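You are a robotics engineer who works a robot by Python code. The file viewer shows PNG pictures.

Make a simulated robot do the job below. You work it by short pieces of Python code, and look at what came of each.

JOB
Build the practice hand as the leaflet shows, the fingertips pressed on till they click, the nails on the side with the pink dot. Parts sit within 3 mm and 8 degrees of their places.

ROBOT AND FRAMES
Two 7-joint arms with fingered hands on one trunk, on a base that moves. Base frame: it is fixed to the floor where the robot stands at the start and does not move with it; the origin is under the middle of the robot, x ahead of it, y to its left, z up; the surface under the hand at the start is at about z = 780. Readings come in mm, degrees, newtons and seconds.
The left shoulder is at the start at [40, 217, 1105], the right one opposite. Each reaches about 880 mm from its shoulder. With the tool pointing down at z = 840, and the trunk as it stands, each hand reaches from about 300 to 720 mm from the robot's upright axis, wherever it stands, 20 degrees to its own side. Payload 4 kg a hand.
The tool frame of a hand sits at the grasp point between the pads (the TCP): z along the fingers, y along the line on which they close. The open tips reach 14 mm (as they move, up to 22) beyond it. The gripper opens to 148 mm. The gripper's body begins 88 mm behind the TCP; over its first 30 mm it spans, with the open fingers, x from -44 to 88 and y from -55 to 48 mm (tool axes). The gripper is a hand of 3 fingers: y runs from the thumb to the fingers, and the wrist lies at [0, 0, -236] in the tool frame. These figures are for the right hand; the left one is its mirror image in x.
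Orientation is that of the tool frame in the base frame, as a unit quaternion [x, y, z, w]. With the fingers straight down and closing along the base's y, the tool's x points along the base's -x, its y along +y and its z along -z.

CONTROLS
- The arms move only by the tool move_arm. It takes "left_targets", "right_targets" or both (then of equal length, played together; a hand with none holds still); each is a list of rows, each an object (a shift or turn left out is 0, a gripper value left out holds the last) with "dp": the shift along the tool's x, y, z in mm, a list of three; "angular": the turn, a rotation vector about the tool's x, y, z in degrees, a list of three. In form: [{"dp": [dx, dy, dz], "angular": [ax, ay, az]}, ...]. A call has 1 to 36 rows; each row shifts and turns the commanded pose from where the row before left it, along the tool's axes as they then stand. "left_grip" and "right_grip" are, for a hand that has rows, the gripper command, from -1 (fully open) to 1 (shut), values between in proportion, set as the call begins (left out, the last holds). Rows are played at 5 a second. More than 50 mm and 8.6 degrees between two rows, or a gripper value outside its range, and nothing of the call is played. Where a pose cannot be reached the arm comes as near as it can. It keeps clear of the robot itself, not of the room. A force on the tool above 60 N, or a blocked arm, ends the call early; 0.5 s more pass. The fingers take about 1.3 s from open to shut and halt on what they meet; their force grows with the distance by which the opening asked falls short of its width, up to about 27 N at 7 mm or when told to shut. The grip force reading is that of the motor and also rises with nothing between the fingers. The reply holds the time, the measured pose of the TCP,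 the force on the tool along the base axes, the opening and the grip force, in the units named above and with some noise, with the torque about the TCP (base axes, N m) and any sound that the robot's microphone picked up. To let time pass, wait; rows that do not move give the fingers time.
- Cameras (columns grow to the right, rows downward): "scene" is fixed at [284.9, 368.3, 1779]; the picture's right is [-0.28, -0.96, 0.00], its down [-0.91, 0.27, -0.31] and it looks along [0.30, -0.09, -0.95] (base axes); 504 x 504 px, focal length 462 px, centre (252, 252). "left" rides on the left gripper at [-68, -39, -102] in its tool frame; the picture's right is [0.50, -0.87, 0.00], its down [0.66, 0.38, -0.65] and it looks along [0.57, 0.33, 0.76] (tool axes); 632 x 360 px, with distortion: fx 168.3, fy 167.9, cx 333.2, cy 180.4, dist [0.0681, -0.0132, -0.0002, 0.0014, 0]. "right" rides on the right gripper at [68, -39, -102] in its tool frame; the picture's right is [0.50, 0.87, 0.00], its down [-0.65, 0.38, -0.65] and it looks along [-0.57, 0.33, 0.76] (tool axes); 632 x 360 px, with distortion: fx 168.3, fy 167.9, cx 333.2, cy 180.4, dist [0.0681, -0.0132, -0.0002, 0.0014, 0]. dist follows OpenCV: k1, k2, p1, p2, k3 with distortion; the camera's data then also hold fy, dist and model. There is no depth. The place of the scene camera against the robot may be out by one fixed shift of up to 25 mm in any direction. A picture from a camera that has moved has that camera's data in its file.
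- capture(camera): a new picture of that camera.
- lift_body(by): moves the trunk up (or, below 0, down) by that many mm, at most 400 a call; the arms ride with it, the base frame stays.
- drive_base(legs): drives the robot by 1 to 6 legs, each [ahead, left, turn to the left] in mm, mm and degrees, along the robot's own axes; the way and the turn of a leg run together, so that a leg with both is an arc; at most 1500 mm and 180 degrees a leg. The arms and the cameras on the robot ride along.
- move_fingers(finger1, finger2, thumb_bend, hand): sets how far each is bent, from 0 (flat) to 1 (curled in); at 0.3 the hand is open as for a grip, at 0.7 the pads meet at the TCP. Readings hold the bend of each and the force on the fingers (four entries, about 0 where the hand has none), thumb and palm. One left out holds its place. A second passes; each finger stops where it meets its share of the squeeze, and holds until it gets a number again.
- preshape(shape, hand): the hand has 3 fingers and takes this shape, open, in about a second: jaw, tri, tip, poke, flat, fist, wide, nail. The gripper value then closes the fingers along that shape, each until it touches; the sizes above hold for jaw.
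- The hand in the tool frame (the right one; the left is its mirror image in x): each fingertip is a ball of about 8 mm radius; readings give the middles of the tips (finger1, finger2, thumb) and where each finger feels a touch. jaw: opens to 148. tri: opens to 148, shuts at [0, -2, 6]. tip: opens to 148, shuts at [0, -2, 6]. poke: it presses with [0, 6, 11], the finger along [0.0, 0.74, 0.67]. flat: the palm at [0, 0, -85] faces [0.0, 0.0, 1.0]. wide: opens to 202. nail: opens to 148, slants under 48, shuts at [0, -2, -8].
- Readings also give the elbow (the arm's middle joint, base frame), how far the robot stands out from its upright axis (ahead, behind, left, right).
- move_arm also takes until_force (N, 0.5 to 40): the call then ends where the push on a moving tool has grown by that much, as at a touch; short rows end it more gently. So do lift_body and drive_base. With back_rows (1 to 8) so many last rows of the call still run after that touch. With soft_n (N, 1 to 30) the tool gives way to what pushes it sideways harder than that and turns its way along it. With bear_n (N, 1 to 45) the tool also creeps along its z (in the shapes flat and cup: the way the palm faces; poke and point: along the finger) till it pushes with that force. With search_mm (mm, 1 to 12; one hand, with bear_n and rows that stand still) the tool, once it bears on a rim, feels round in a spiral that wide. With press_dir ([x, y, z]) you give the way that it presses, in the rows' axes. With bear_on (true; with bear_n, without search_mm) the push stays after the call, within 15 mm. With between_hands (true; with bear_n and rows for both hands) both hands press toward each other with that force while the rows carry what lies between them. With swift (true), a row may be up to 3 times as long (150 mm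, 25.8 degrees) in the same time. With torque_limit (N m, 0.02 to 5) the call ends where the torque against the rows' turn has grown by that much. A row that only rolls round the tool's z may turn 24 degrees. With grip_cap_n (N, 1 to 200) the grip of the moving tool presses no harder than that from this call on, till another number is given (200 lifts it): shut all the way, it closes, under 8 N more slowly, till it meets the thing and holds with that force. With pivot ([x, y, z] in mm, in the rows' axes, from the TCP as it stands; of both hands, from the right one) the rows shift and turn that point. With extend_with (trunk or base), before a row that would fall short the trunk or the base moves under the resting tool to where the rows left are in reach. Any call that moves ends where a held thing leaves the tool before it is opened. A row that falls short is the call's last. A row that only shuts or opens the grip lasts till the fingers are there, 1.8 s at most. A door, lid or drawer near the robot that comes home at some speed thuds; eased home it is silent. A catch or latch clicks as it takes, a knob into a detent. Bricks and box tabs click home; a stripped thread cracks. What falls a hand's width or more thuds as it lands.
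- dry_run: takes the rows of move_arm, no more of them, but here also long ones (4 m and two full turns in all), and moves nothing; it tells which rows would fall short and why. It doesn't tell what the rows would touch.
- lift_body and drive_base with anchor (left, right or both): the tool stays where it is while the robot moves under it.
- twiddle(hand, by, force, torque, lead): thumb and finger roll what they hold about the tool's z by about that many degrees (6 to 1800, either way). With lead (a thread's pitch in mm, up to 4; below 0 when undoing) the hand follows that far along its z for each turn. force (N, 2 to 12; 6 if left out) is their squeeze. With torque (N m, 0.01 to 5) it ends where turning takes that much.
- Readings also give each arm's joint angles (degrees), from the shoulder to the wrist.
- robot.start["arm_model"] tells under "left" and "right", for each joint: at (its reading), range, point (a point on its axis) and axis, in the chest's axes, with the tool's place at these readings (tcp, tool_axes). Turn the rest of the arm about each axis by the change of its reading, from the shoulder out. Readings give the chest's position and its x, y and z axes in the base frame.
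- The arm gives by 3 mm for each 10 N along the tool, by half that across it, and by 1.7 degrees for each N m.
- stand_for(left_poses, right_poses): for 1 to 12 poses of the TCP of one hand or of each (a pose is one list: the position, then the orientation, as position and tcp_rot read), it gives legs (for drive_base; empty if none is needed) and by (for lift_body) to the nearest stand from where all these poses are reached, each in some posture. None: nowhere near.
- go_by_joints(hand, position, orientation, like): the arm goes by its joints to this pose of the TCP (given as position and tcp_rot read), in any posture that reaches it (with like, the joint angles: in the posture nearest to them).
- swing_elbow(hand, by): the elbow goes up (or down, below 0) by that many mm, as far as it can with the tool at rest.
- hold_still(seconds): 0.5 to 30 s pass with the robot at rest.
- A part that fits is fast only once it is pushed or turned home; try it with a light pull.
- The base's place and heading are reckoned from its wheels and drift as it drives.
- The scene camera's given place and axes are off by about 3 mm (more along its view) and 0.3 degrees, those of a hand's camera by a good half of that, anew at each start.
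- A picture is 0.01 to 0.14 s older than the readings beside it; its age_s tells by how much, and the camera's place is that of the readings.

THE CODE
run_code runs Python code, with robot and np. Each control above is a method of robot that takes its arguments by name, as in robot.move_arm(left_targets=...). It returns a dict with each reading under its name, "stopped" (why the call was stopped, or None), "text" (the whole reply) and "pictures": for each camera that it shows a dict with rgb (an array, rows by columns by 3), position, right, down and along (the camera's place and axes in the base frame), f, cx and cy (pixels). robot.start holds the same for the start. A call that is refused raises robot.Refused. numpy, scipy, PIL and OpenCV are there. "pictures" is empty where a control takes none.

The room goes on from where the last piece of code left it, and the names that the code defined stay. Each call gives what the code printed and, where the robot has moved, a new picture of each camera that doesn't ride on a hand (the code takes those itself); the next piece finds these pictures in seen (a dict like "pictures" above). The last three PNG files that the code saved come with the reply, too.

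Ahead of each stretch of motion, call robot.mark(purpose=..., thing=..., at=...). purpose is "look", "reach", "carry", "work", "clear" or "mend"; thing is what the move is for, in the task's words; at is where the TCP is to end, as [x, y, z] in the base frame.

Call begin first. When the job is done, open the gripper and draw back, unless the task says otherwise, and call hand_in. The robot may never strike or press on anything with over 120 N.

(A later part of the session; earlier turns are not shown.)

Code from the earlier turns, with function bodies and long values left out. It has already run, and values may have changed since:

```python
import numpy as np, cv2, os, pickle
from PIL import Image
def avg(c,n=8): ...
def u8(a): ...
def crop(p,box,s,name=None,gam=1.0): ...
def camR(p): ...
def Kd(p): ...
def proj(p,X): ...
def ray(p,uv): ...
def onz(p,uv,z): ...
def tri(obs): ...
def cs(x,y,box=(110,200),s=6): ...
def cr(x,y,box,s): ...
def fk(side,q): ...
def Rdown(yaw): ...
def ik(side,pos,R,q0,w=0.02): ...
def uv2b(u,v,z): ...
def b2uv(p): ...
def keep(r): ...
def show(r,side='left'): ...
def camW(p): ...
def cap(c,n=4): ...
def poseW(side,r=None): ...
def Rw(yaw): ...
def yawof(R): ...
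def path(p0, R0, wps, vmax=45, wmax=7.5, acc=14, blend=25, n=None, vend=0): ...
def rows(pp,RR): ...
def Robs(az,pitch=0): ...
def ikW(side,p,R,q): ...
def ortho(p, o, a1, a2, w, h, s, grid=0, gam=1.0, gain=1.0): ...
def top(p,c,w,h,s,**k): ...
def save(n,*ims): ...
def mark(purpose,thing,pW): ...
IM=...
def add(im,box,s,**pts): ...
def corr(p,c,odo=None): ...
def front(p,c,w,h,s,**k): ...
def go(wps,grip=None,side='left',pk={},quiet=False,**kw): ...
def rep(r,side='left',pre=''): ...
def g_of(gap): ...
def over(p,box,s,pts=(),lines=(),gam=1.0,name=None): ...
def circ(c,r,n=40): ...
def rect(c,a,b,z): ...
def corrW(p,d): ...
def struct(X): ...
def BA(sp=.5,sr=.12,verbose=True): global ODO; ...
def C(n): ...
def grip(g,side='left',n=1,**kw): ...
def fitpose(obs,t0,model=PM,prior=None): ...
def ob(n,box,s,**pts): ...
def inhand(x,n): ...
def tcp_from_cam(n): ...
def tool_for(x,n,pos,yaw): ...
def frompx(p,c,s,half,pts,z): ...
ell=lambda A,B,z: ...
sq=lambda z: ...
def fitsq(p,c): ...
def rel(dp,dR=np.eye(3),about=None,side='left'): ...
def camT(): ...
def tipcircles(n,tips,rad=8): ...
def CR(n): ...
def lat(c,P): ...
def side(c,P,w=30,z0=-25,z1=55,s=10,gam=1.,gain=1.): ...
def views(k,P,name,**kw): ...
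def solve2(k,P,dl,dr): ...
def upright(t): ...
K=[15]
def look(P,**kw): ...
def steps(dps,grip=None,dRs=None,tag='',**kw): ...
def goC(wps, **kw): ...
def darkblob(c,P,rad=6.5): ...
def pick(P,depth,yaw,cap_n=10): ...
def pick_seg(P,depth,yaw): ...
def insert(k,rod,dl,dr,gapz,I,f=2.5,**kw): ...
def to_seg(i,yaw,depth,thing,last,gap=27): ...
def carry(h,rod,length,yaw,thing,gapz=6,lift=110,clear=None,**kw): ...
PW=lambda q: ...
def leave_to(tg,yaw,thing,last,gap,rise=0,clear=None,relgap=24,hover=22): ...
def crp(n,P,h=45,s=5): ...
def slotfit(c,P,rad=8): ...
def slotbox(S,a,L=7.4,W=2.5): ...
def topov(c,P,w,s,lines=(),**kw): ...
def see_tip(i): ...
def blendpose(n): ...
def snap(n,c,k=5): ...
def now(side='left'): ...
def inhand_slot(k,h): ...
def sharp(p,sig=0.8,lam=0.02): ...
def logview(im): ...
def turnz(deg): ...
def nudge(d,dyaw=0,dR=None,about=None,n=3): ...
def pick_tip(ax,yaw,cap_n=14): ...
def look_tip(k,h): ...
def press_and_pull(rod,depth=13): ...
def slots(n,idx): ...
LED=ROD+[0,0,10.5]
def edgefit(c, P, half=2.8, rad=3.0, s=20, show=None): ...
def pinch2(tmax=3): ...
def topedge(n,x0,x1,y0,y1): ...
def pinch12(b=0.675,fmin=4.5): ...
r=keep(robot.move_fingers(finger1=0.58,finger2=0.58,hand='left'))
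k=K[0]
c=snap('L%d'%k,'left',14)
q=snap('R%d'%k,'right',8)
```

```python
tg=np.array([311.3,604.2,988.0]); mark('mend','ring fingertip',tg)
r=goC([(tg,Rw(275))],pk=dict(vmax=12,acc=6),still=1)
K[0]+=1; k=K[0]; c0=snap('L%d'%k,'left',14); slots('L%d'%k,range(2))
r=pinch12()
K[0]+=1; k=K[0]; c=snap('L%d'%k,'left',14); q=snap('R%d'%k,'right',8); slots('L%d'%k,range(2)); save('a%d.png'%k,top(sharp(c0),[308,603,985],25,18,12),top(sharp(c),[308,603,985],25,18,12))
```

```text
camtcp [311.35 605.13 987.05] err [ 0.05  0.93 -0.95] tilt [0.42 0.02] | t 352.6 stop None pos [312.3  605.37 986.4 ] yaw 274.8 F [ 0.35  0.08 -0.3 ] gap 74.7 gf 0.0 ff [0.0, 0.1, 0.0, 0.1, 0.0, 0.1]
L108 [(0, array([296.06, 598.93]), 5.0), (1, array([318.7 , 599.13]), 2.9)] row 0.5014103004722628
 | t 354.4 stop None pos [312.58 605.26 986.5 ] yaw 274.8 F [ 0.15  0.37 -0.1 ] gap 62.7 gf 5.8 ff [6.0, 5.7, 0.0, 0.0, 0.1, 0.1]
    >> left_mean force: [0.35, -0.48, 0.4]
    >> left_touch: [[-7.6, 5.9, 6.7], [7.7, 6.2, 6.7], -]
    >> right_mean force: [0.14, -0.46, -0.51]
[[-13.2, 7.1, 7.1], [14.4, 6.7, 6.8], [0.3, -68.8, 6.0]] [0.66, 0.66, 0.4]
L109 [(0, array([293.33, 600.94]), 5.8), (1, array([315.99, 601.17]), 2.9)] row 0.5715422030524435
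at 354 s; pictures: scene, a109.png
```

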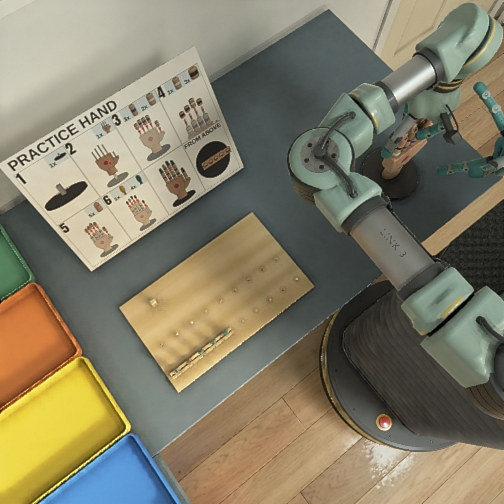

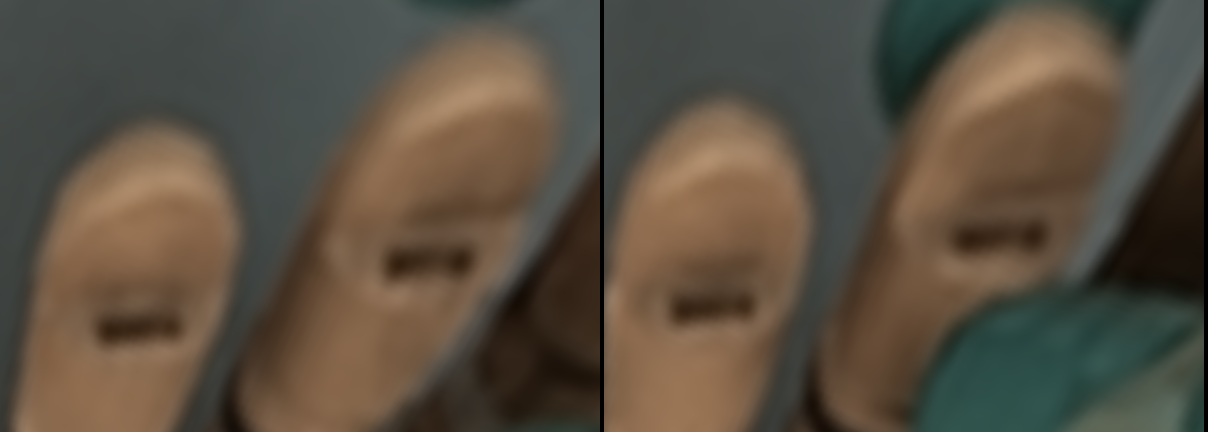

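```python
mark('mend','ring fingertip',now()[0])
r=keep(robot.move_arm(left_targets=[{'angular':[0,0,2.5]}]*4+[{'dp':[0,0,0]}],pivot=[0,6.1,0],torque_limit=0.2)); rep(r); print(r['left_fingertips'],r['left_bend'],r['left_moment'])
K[0]+=1; k=K[0]; c1=snap('L%d'%k,'left',14); slots('L%d'%k,range(2)); save('a%d.png'%k,top(sharp(c),[308,603,985],25,18,12),top(sharp(c1),[308,603,985],25,18,12))
```

```text
| t 355.7 stop None pos [312.44 605.74 986.6 ] yaw 265.4 F [ 0.09 -0.04  0.4 ] gap 64.0 gf 6.0 ff [6.6, 6.2, 0.0, 0.0, 0.0, 0.0]
    >> left_touch: [[-9.1, 5.8, 6.3], [7.6, 5.9, 6.8], -]
[[-14.2, 8.3, 7.3], [13.0, 6.0, 7.1], [0.3, -68.8, 6.0]] [0.65, 0.66, 0.4] [0.0, 0.01, 0.03]
L110 [(0, array([294.25, 601.08]), 3.3), (1, array([321.05, 602.13]), 41.0)] row 2.244314794544837
at 356 s; pictures: scene, a110.png
```

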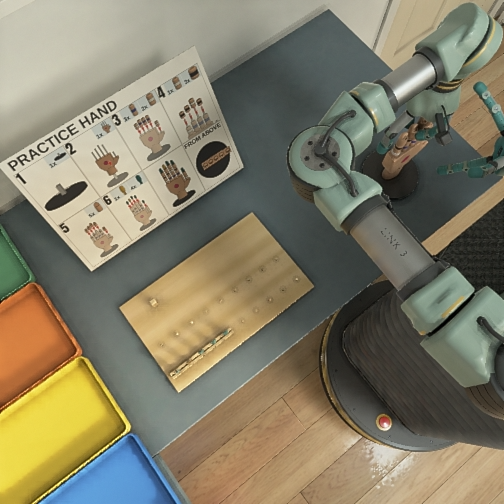

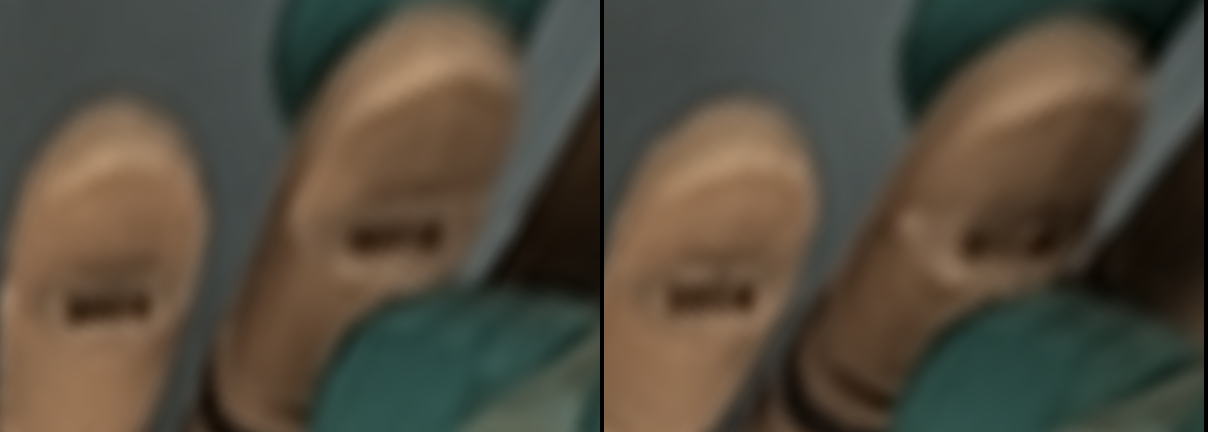

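```python
for n in ('L108','L109','L110'):
    c=sharp(C(n))
    print(n,[np.round(edgefit(c,np.array(P),half=2.6),2) for P in ([slotfit(c,LED[0]+[0,-3,0])[0][0],slotfit(c,LED[0]+[0,-3,0])[0][1],976.3],)])
save('a110b.png',*[top(sharp(C(n)),[325,600,912],45,25,6,grid=10,gam=.8) for n in ('L109','L110')])
save('a110c.png',*[logview(top(sharp(C(n)),P,9,7,22)) for n,P in (('L108',[318.7,600,985.2]),('L109',[316,602,985.2]),('L110',[316.8,601.5,985.2]))])
```

```text
L108 [array([  6.1 , 597.62,   0.17])]
L109 [array([  6.08, 599.5 ,   0.16])]
L110 [array([  2.95, 599.69,   0.19])]
at 356 s; pictures: a110b.png, a110c.png
```

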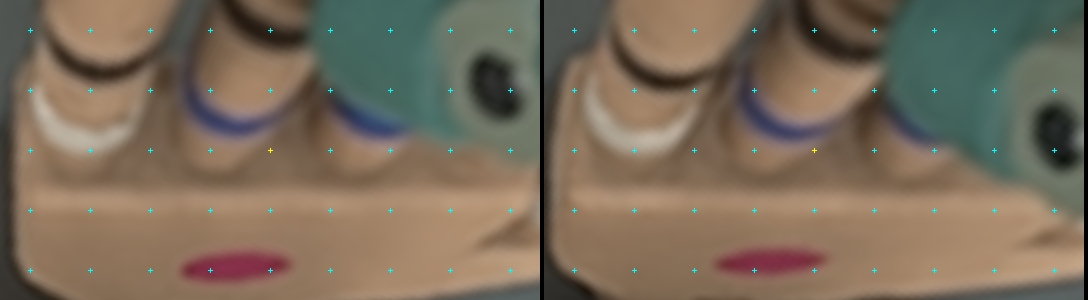

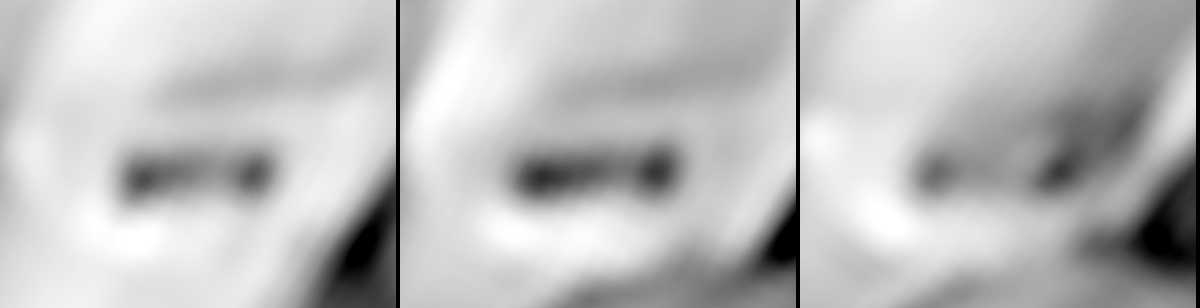

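```python
r=keep(robot.move_arm(left_targets=[{'angular':[0,0,2.4]}]*3+[{'dp':[0,0,0]}]*2,pivot=[-.5,6.0,0],torque_limit=0.2)); rep(r); print(r['left_fingertips'],r['left_bend'],r['left_moment'])
K[0]+=1; k=K[0]; c2=snap('L%d'%k,'left',20); slots('L%d'%k,range(2)); save('a%d.png'%k,top(sharp(c1),[308,603,985],25,18,12),top(sharp(c2),[308,603,985],25,18,12))
save('b%d.png'%k,*[logview(top(sharp(C(n)),P,9,7,22)) for n,P in (('L109',[316,602,985.2]),('L110',[316.8,601.5,985.2]),('L%d'%k,[316.8,601.5,985.2]))])
save('c%d.png'%k,*[top(sharp(C(n)),[325,600,912],45,25,6,grid=10,gam=.8) for n in ('L110','L%d'%k)])
```

```text
| t 356.8 stop None pos [313.52 605.2  986.9 ] yaw 257.8 F [ 1.65  1.18 -0.3 ] gap 64.0 gf 6.3 ff [6.4, 6.2, 0.1, 0.0, 0.1, 0.0]
    >> left_mean force: [0.6, -0.69, -0.43]
    >> left_touch: [[-8.3, 5.9, 7.5], [8.4, 6.7, 7.1], -]
    >> right_mean force: [0.51, -0.17, 0.54]
[[-14.2, 8.3, 7.3], [13.0, 6.0, 7.1], [0.3, -68.8, 6.0]] [0.65, 0.66, 0.4] [-0.01, -0.02, 0.04]
L111 [(0, array([295.32, 600.57]), 0.9), (1, array([320.4 , 599.53]), -12.6)] row -2.365837820941019
at 357 s; pictures: scene, a111.png, b111.png, c111.png
```

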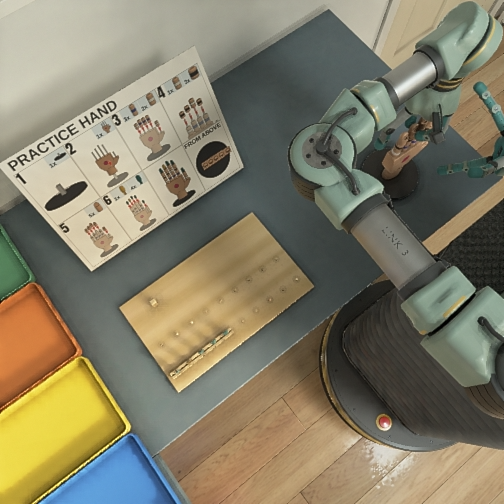

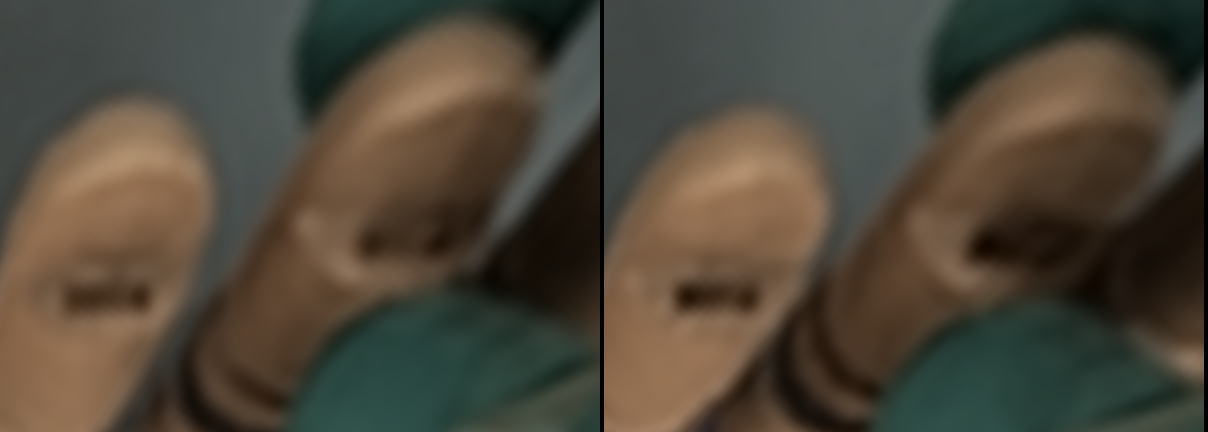

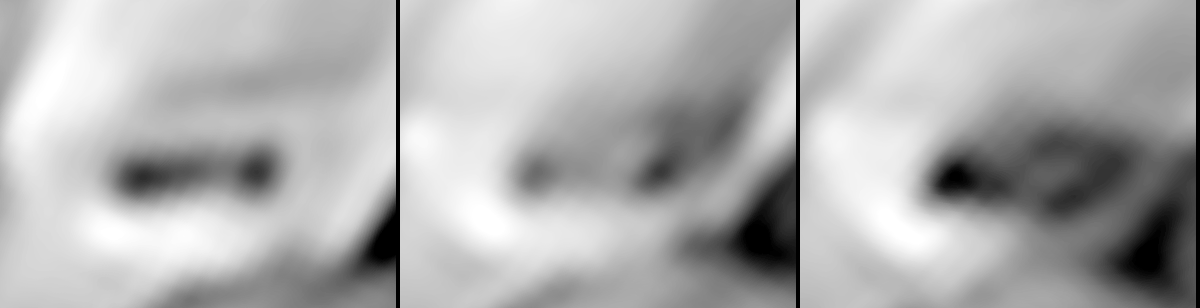

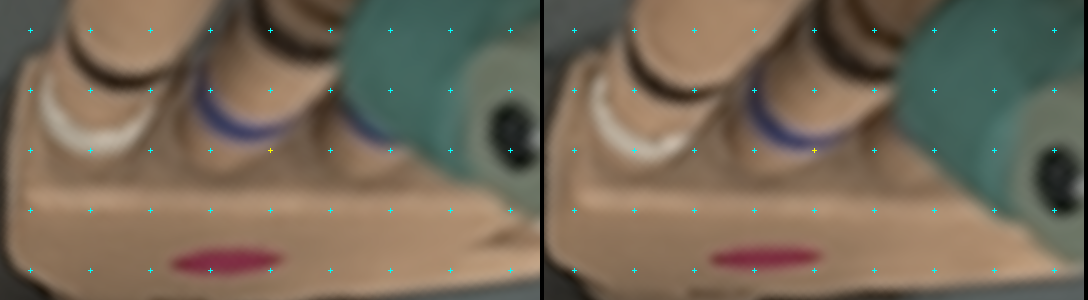

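```python
mark('clear','ring fingertip',[305,603,1032])
r=keep(robot.move_fingers(finger1=0.58,finger2=0.58,hand='left')); rep(r); print(r['left_fingertips'],r['left_bend'])
a,R=now()
r=goC([(np.array([a[0],604.5,1028.]),Rw(256),14),(np.array([296,603,1036.]),Rw(211))],pk=dict(vmax=25,acc=10),still=1)
K[0]+=1; k=K[0]; c=snap('L%d'%k,'left',16); q=snap('R%d'%k,'right',8); slots('L%d'%k,range(4)); save('a%d.png'%k,top(sharp(c),[330,603,985],45,18,14)); save('b%d.png'%k,crop(sharp(q),(290,40,385,215),5))
```

```text
| t 358.2 stop None pos [313.17 604.59 988.2 ] yaw 257.8 F [ 1.15  0.73 -0.4 ] gap 74.7 gf 0.0 ff [0.1, 0.0, 0.0, 0.0, 0.1, 0.0]
    >> left_mean force: [0.16, -0.33, -0.13]
    >> right_mean force: [0.06, -0.07, 0.0]
[[-26.4, 16.6, 6.1], [28.8, 16.1, 5.5], [0.3, -68.8, 6.0]] [0.57, 0.57, 0.4]
camtcp [ 295.87  604.36 1035.26] err [-0.13  1.36 -0.74] tilt [0.1  0.37] | t 360.7 stop None pos [ 296.29  604.58 1035.5 ] yaw 210.9 F [ 0.15 -0.17  0.5 ] gap 74.5 gf 0.1 ff [0.0, 0.0, 0.1, 0.0, 0.0, 0.0]
L112 [(0, array([296.65, 601.1 ]), 0.1), (1, array([318.09, 599.98]), -5.3), (2, array([341.07, 599.2 ]), 0.9), (3, array([362.92, 598.49]), -2.3)] row -2.2564031952697245
at 361 s; pictures: scene, a112.png, b112.png
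```

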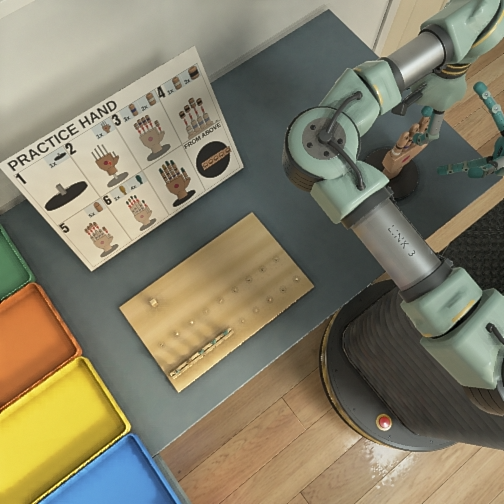

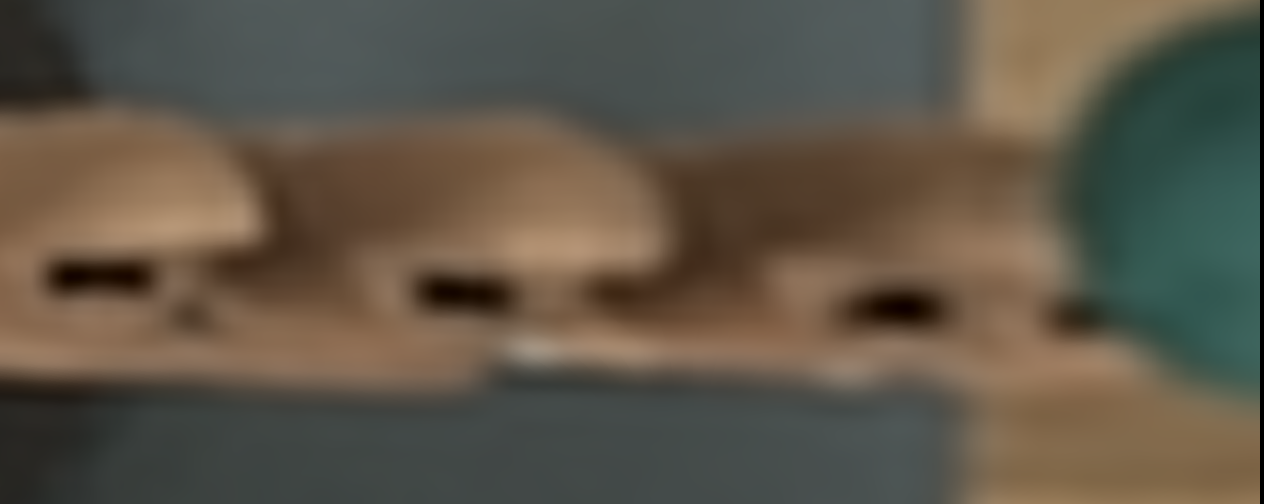

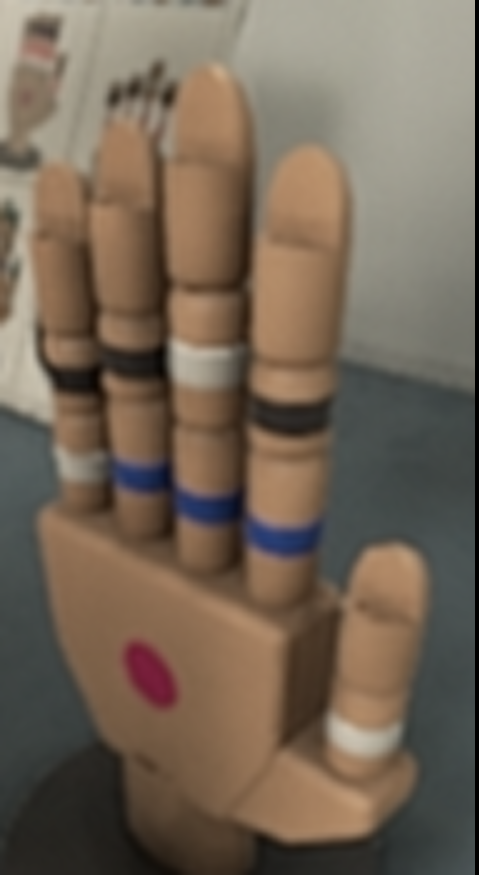

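```python
for n in ('L32','L36','L44','L48','L56','L60','L64','L68','L72','L76','L89'):
    if n in IM:
        p,R=tcp_from_cam(n); print(n,p,round(yawof(R)),C(n)['position'],proj(C(n),[[-204,541,810],[-324,541,810]]).round().tolist())
ims=[ortho(sharp(C(n)),[-264,541,805],(1,0,0),(0,0,1),85,22,7,grid=10,gam=.8) for n in ('L32','L36','L44','L48')]
Image.fromarray(np.vstack(ims)).save('n112.png')
```

```text
L32 [-240.25  608.26  836.68] 232 [-316.35  579.12  937.87] [[249.0, 162.0], [262.0, -42.0]]
L36 [-319.6   608.56  832.94] 258 [-374.63  548.89  934.38] [[194.0, 180.0], [267.0, 87.0]]
L44 [-206.41  610.09  829.43] 258 [-261.93  550.73  930.78] [[257.0, 94.0], [452.0, -171.0]]
L48 [-281.51  605.25  837.39] 240 [-351.79  565.3   939.09] [[239.0, 183.0], [275.0, 55.0]]
L56 [341.39 604.39 999.53] 252 [ 279.87  551.77 1101.14] [[7246588.0, -10730805.0], [36436.0, -48603.0]]
L60 [-119.22  538.38  839.59] 268 [-163.36  470.84  941.41] [[435.0, 99.0], [663.0, -22.0]]
L64 [318.64 604.09 992.5 ] 271 [ 278.28  533.88 1094.08] [[-85166.0, 72703.0], [-27998659.0, 21383188.0]]
L68 [293.67 603.   994.27] 271 [ 254.16  531.95 1095.61] [[-25899.0, 22949.0], [-2569338.0, 1991261.0]]
L72 [ -8.89 539.71 808.89] 210 [-89.9  539.9  910.45] [[-16265536047.0, 10543182521997.0], [335.0, 415.0]]
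L76 [360.33 604.16 986.07] 212 [ 280.07  602.43 1088.21] [[-101.0, -5548.0], [333.0, 126.0]]
L89 [-42.63 539.67 827.63] 210 [-123.97  539.63  928.93] [[335.0, 695.0], [354.0, -6671.0]]
at 361 s; pictures: n112.png
```

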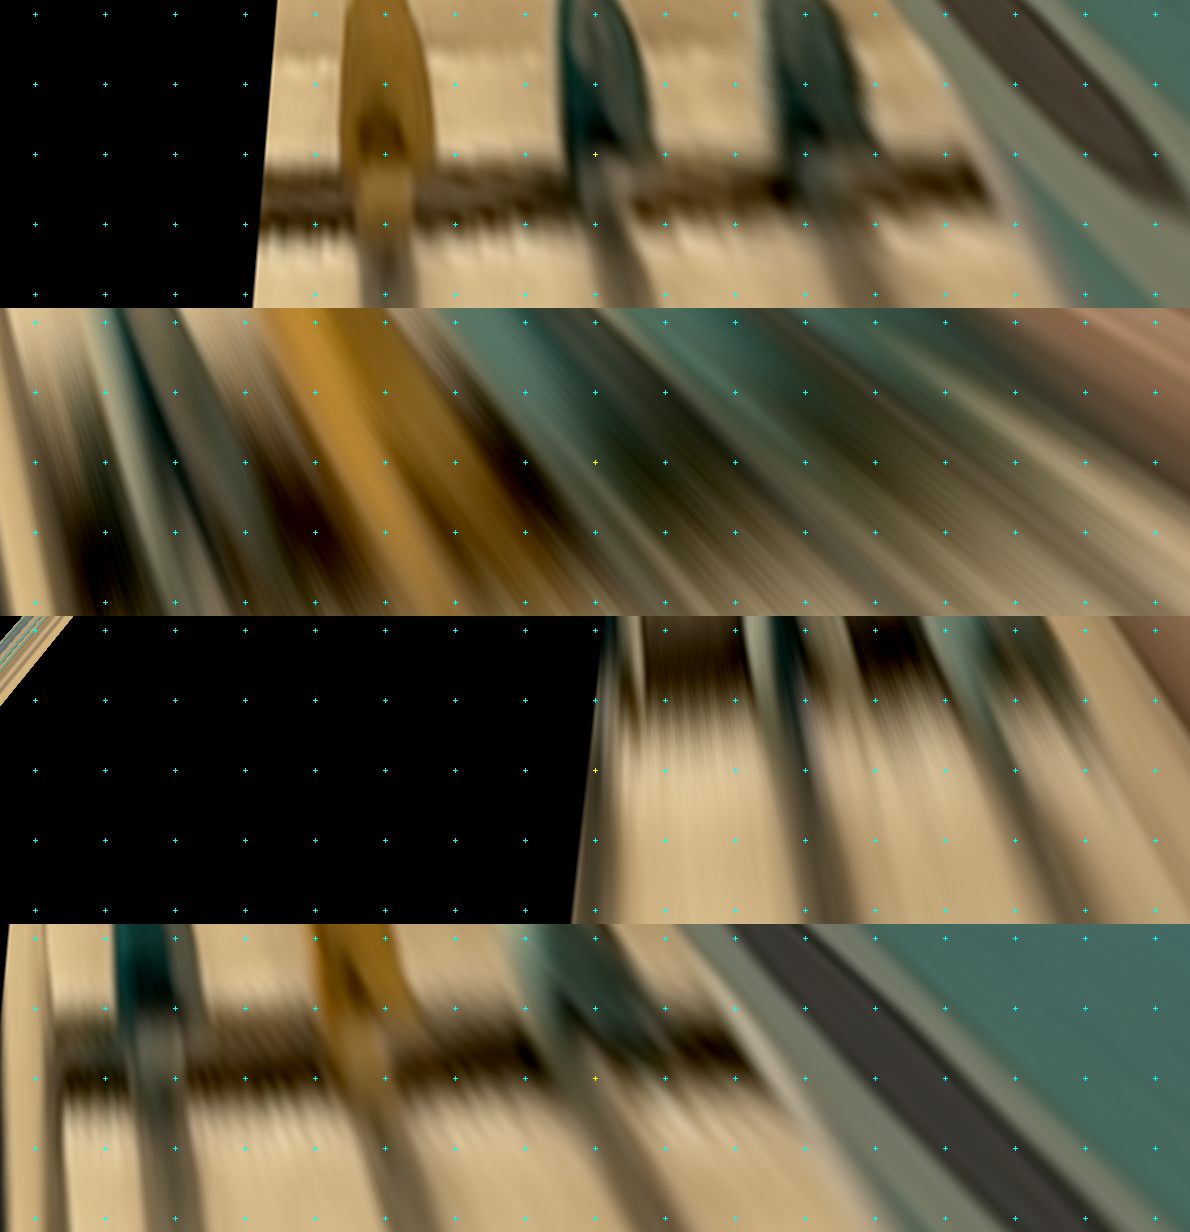

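```python
def around(n,P,w,h,s,**k):
    x,y=proj(C(n),[P])[0].round().astype(int); x0=int(np.clip(x-w,0,632-2*w)); y0=int(np.clip(y-h,0,360-2*h)); return crop(sharp(C(n)),(x0,y0,x0+2*w,y0+2*h),s,**k)
save('n112b.png',around('L32',[-264,541,805],35,85,6,gam=.8),around('L36',[-290,541,805],55,75,6,gam=.8))
save('n112c.png',around('L60',[-204,541,805],50,50,7,gam=.8),around('L44',[-215,541,805],45,55,7,gam=.8))
print([n for n in IM if not n[0] in 'LR'][:40])
```

```text
['S', 'S8', 't', 'S1']
at 361 s; pictures: n112b.png, n112c.png
```

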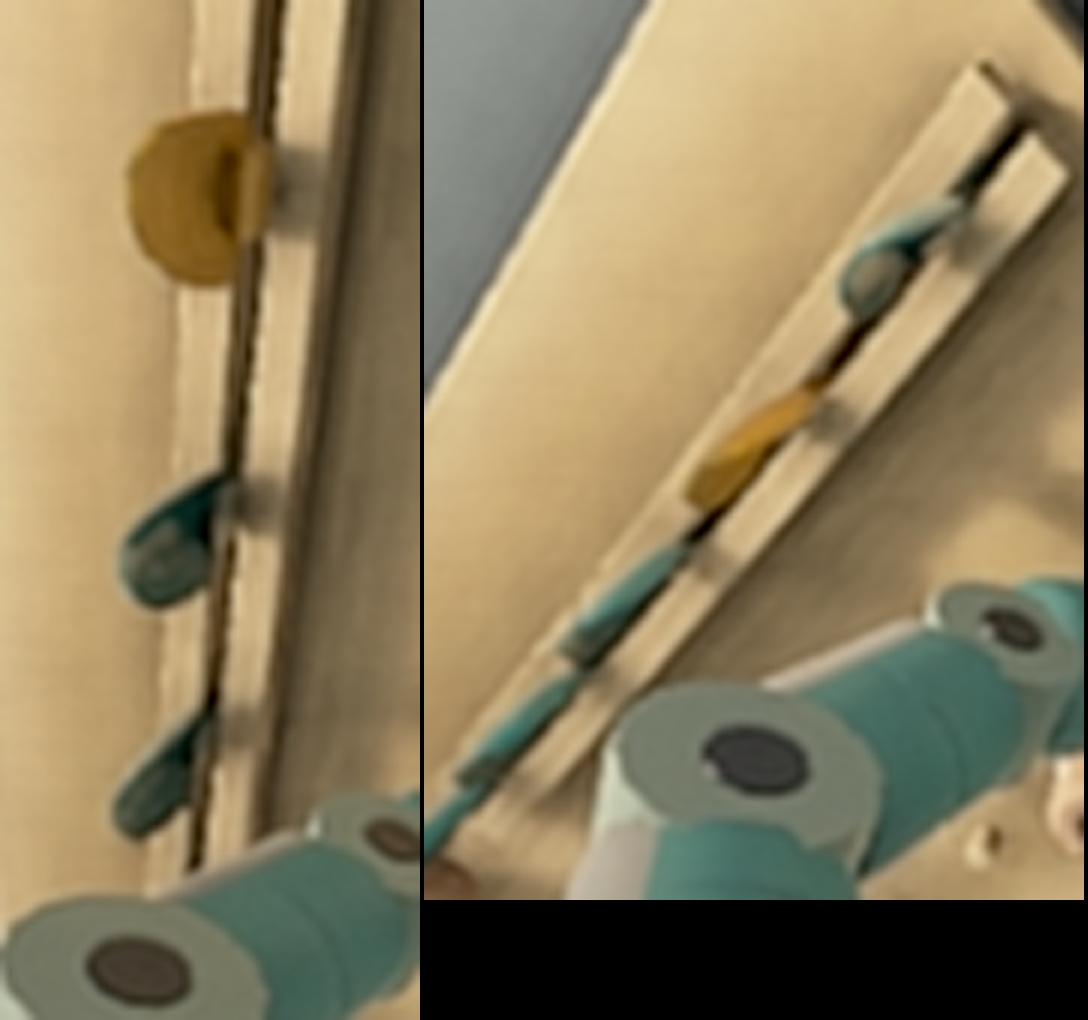

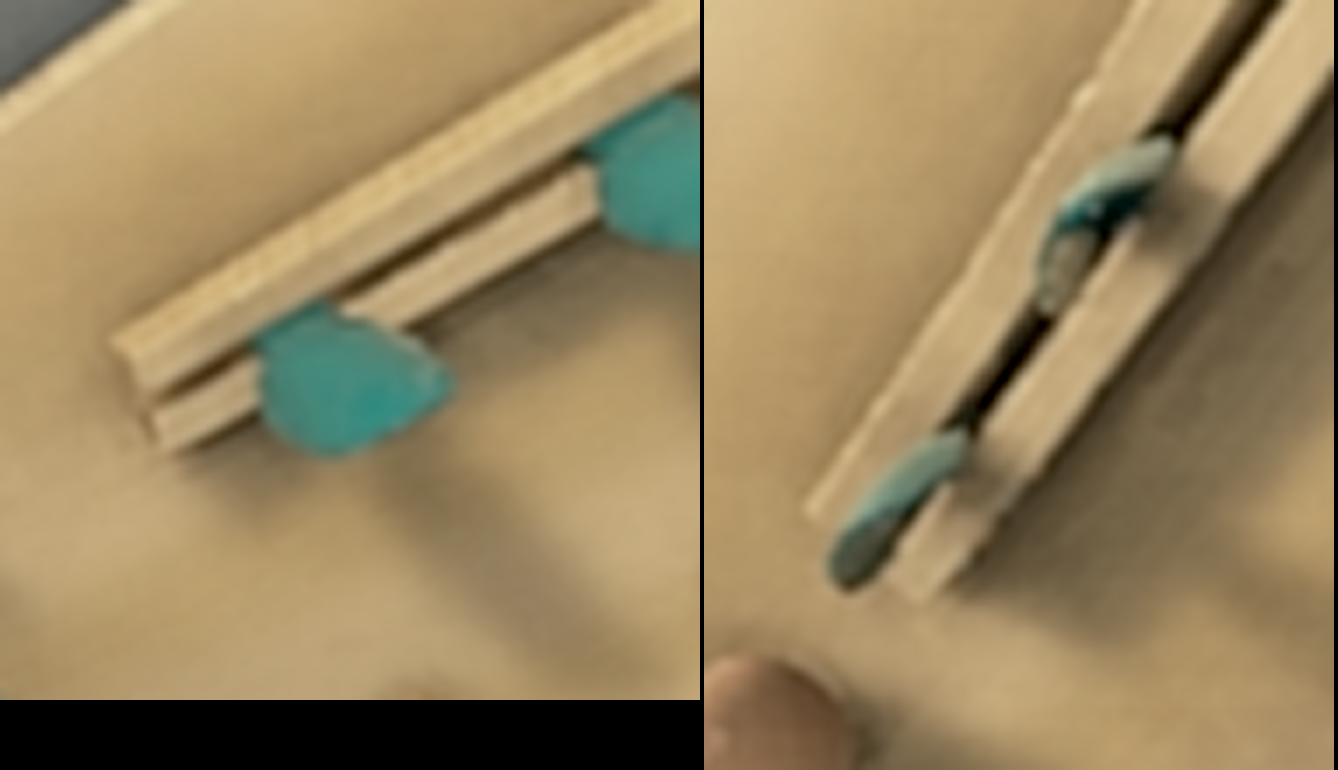

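```python
c=sharp(C('L60'))
a=ortho(c,[-215,541,808],(1,0,0),(0,0,1),35,25,12,grid=5,gam=.8)
b=top(sharp(C('L44')),[-215,541,797],35,14,12,grid=5,gam=.8)
Image.fromarray(np.vstack([a,b])).save('n112d.png')
for n in ('L60','L61','L62','L63','L64','L65','L66','L67'):
    if n in IM:
        p,R=tcp_from_cam(n); print(n,p,round(yawof(R)))
```

```text
L60 [-119.22  538.38  839.59] 268
L61 [-119.59  542.5   809.81] 267
L62 [ 318.6   601.5  1003.84] 270
L63 [318.44 603.62 998.87] 271
L64 [318.64 604.09 992.5 ] 271
L65 [319.13 604.31 987.06] 271
L66 [-79.86 539.3  838.35] 267
L67 [-82.38 541.34 807.99] 267
at 361 s; pictures: n112d.png
```

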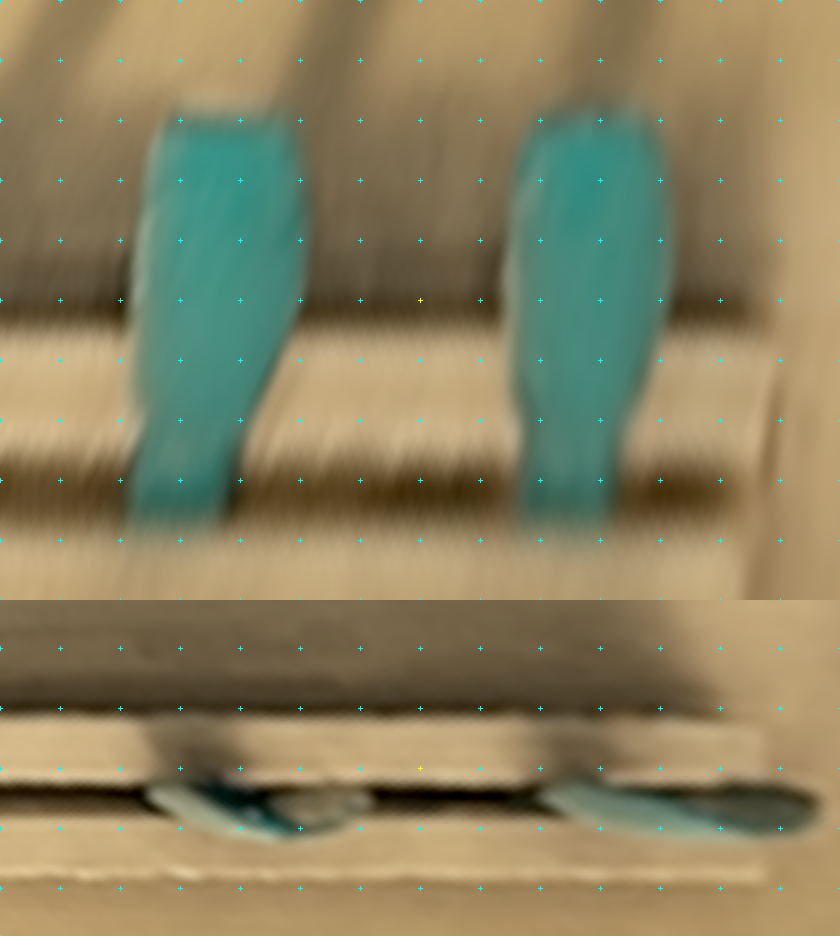

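```python
ims=[ortho(sharp(C(n)),[-218,538.5,810],(1,0,0),(0,0,1),27,22,12,grid=5,gam=.8) for n in ('L60','L61')]
ims2=[ortho(sharp(C('L32')),[-280,538.5,810],(1,0,0),(0,0,1),27,22,12,grid=5,gam=.8),ortho(sharp(C('L48')),[-308,538.5,810],(1,0,0),(0,0,1),27,22,12,grid=5,gam=.8)]
Image.fromarray(np.vstack([np.hstack(ims),np.hstack(ims2)])).save('n112e.png')
```

```text
at 361 s; pictures: n112e.png
```

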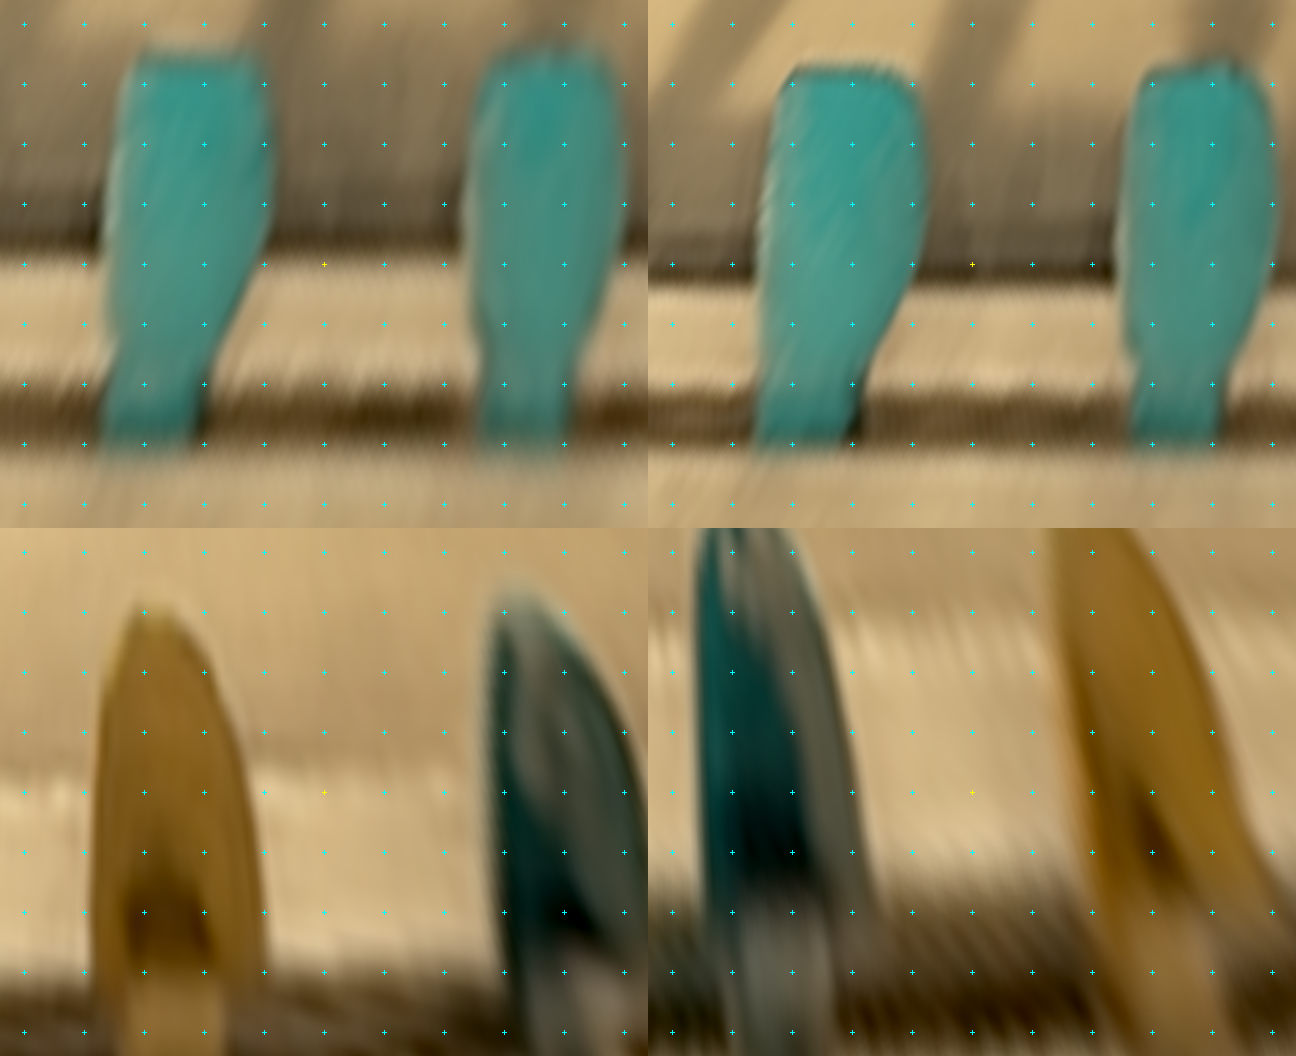

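```python
NAIL={i:np.array([-201.1-30.5*i,538.5+.3*i,827.5]) for i in range(5)}
def dry(wps,pk=dict(vmax=45,acc=11)):
    p0,R0_=poseW('left'); pp,RR=path(p0,R0_,wps,**pk); rw=rows(pp,RR); r=robot.dry_run(left_targets=rw); print(len(rw),r['text'][:400])
for i in (0,4):
    tg=NAIL[i]+[0,0,24]; dry([(np.array([200,600,1036]),None,90),(tg+[0,0,80],Rw(180),65),(tg+[0,0,-26],None)])
```

```text
18 every row is in reach
left fingertips at the last pose, as now bent (base frame): [[401.0, 405.0, 819.0], [422.0, 353.0, 820.0], [490.0, 410.0, 819.0]]
21 every row is in reach
left fingertips at the last pose, as now bent (base frame): [[358.0, 519.0, 819.0], [378.0, 467.0, 820.0], [447.0, 524.0, 819.0]]
at 361 s; pictures: scene
```

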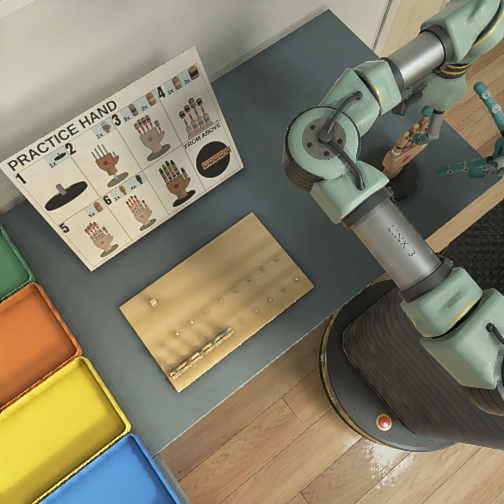

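```python
tg=NAIL[0]+[0,0,22]; mark('reach','green nail for the thumb',tg)
r=goC([(np.array([200,600,1036]),None,90),(tg+[0,0,80],Rw(179.5),65),(tg,None)],grip=g_of(30),pk=dict(vmax=45,acc=11),still=1); print(r['left_fingertips'],r['left_shape'],r['left_joint angles'])
K[0]+=1; k=K[0]; c=sharp(snap('L%d'%k,'left',12)); print(c['position'])
save('a%d.png'%k,crop(c,(270,60,400,220),6,gam=.8))
save('b%d.png'%k,ortho(c,[-218,538.5,810],(1,0,0),(0,0,1),30,25,12,grid=5,gam=.8),top(c,[-215,538.5,797],22,25,12,grid=5,gam=.8))
```

```text
camtcp [-201.34  538.44  850.22] err [-0.24 -0.06  0.72] tilt [-0.03  0.06] | t 365.5 stop None pos [-200.69  537.99  849.8 ] yaw 179.6 F [-0.3   0.33 -0.6 ] gap 31.3 gf 0.0 ff [0.1, 0.0, 0.1, 0.0, 0.0, 0.0]
[[-19.8, 10.8, 6.0], [19.3, 12.3, 6.2], [-0.4, -23.1, 6.7]] tri [81.6, 82.1, -100.2, 116.2, -125.4, 87.9, 9.7]
[-270.66  580.11  951.89]
at 365 s; pictures: scene, a113.png, b113.png
```

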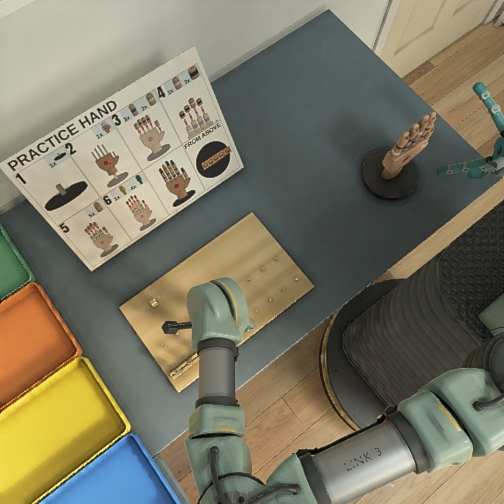

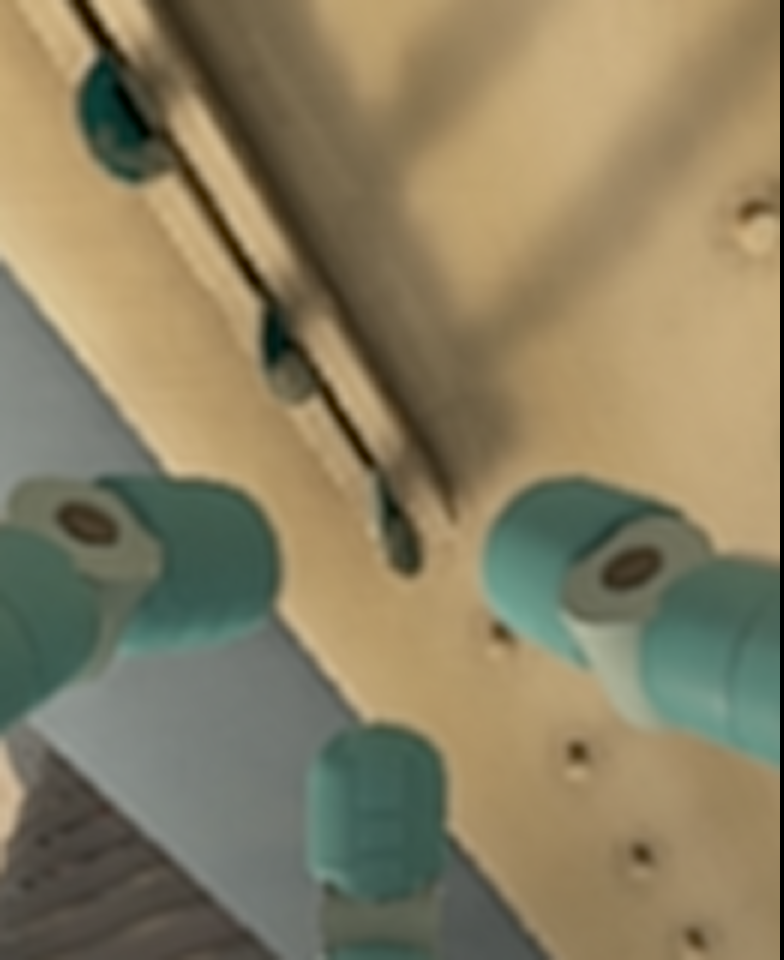

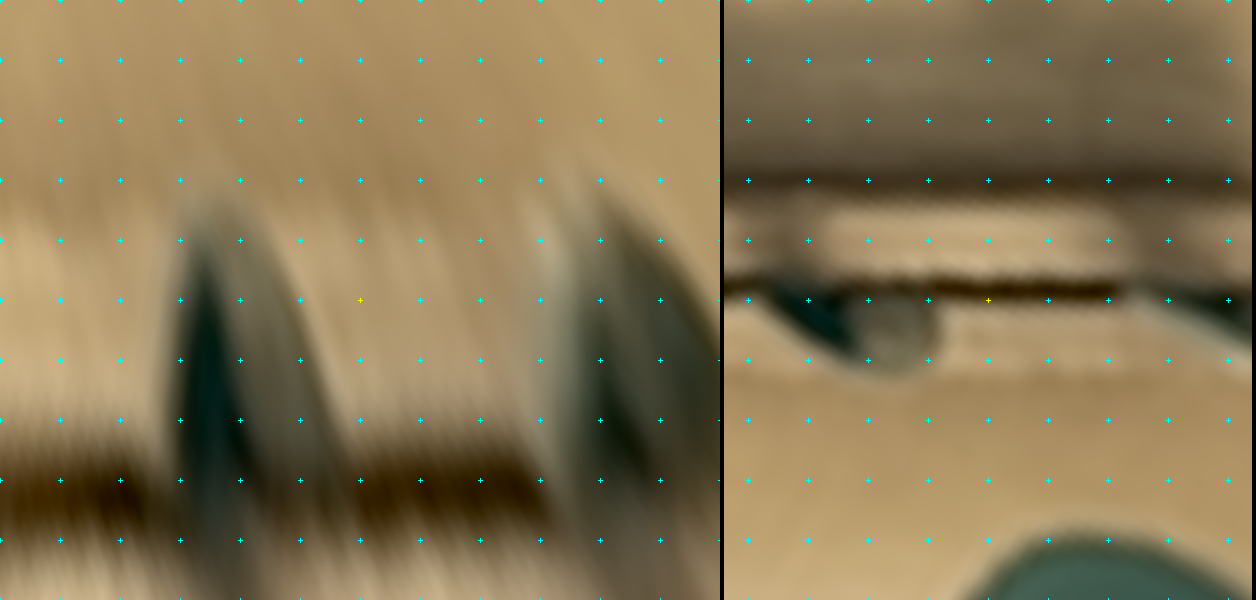

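```python
tg=np.array([-201.1,537.5,824.5]); mark('reach','green nail for the thumb',tg)
r=goC([(tg,Rw(179.5))],pk=dict(vmax=10,acc=6),still=1)
K[0]+=1; k=K[0]; c0=sharp(snap('L%d'%k,'left',12))
save('a%d.png'%k,crop(c0,(280,90,390,220),7,gam=.8),top(c0,[-201,538.5,820],18,18,16,grid=2,gam=.8))
```

```text
camtcp [-201.54  537.88  826.03] err [-0.44  0.38  1.53] tilt [-0.01  0.02] | t 366.7 stop None pos [-200.75  538.12  825.5 ] yaw 179.6 F [ 0.56 -0.76  0.3 ] gap 31.3 gf 0.0 ff [0.0, 0.1, 0.0, 0.1, 0.0, 0.0]
at 367 s; pictures: scene, a114.png
```

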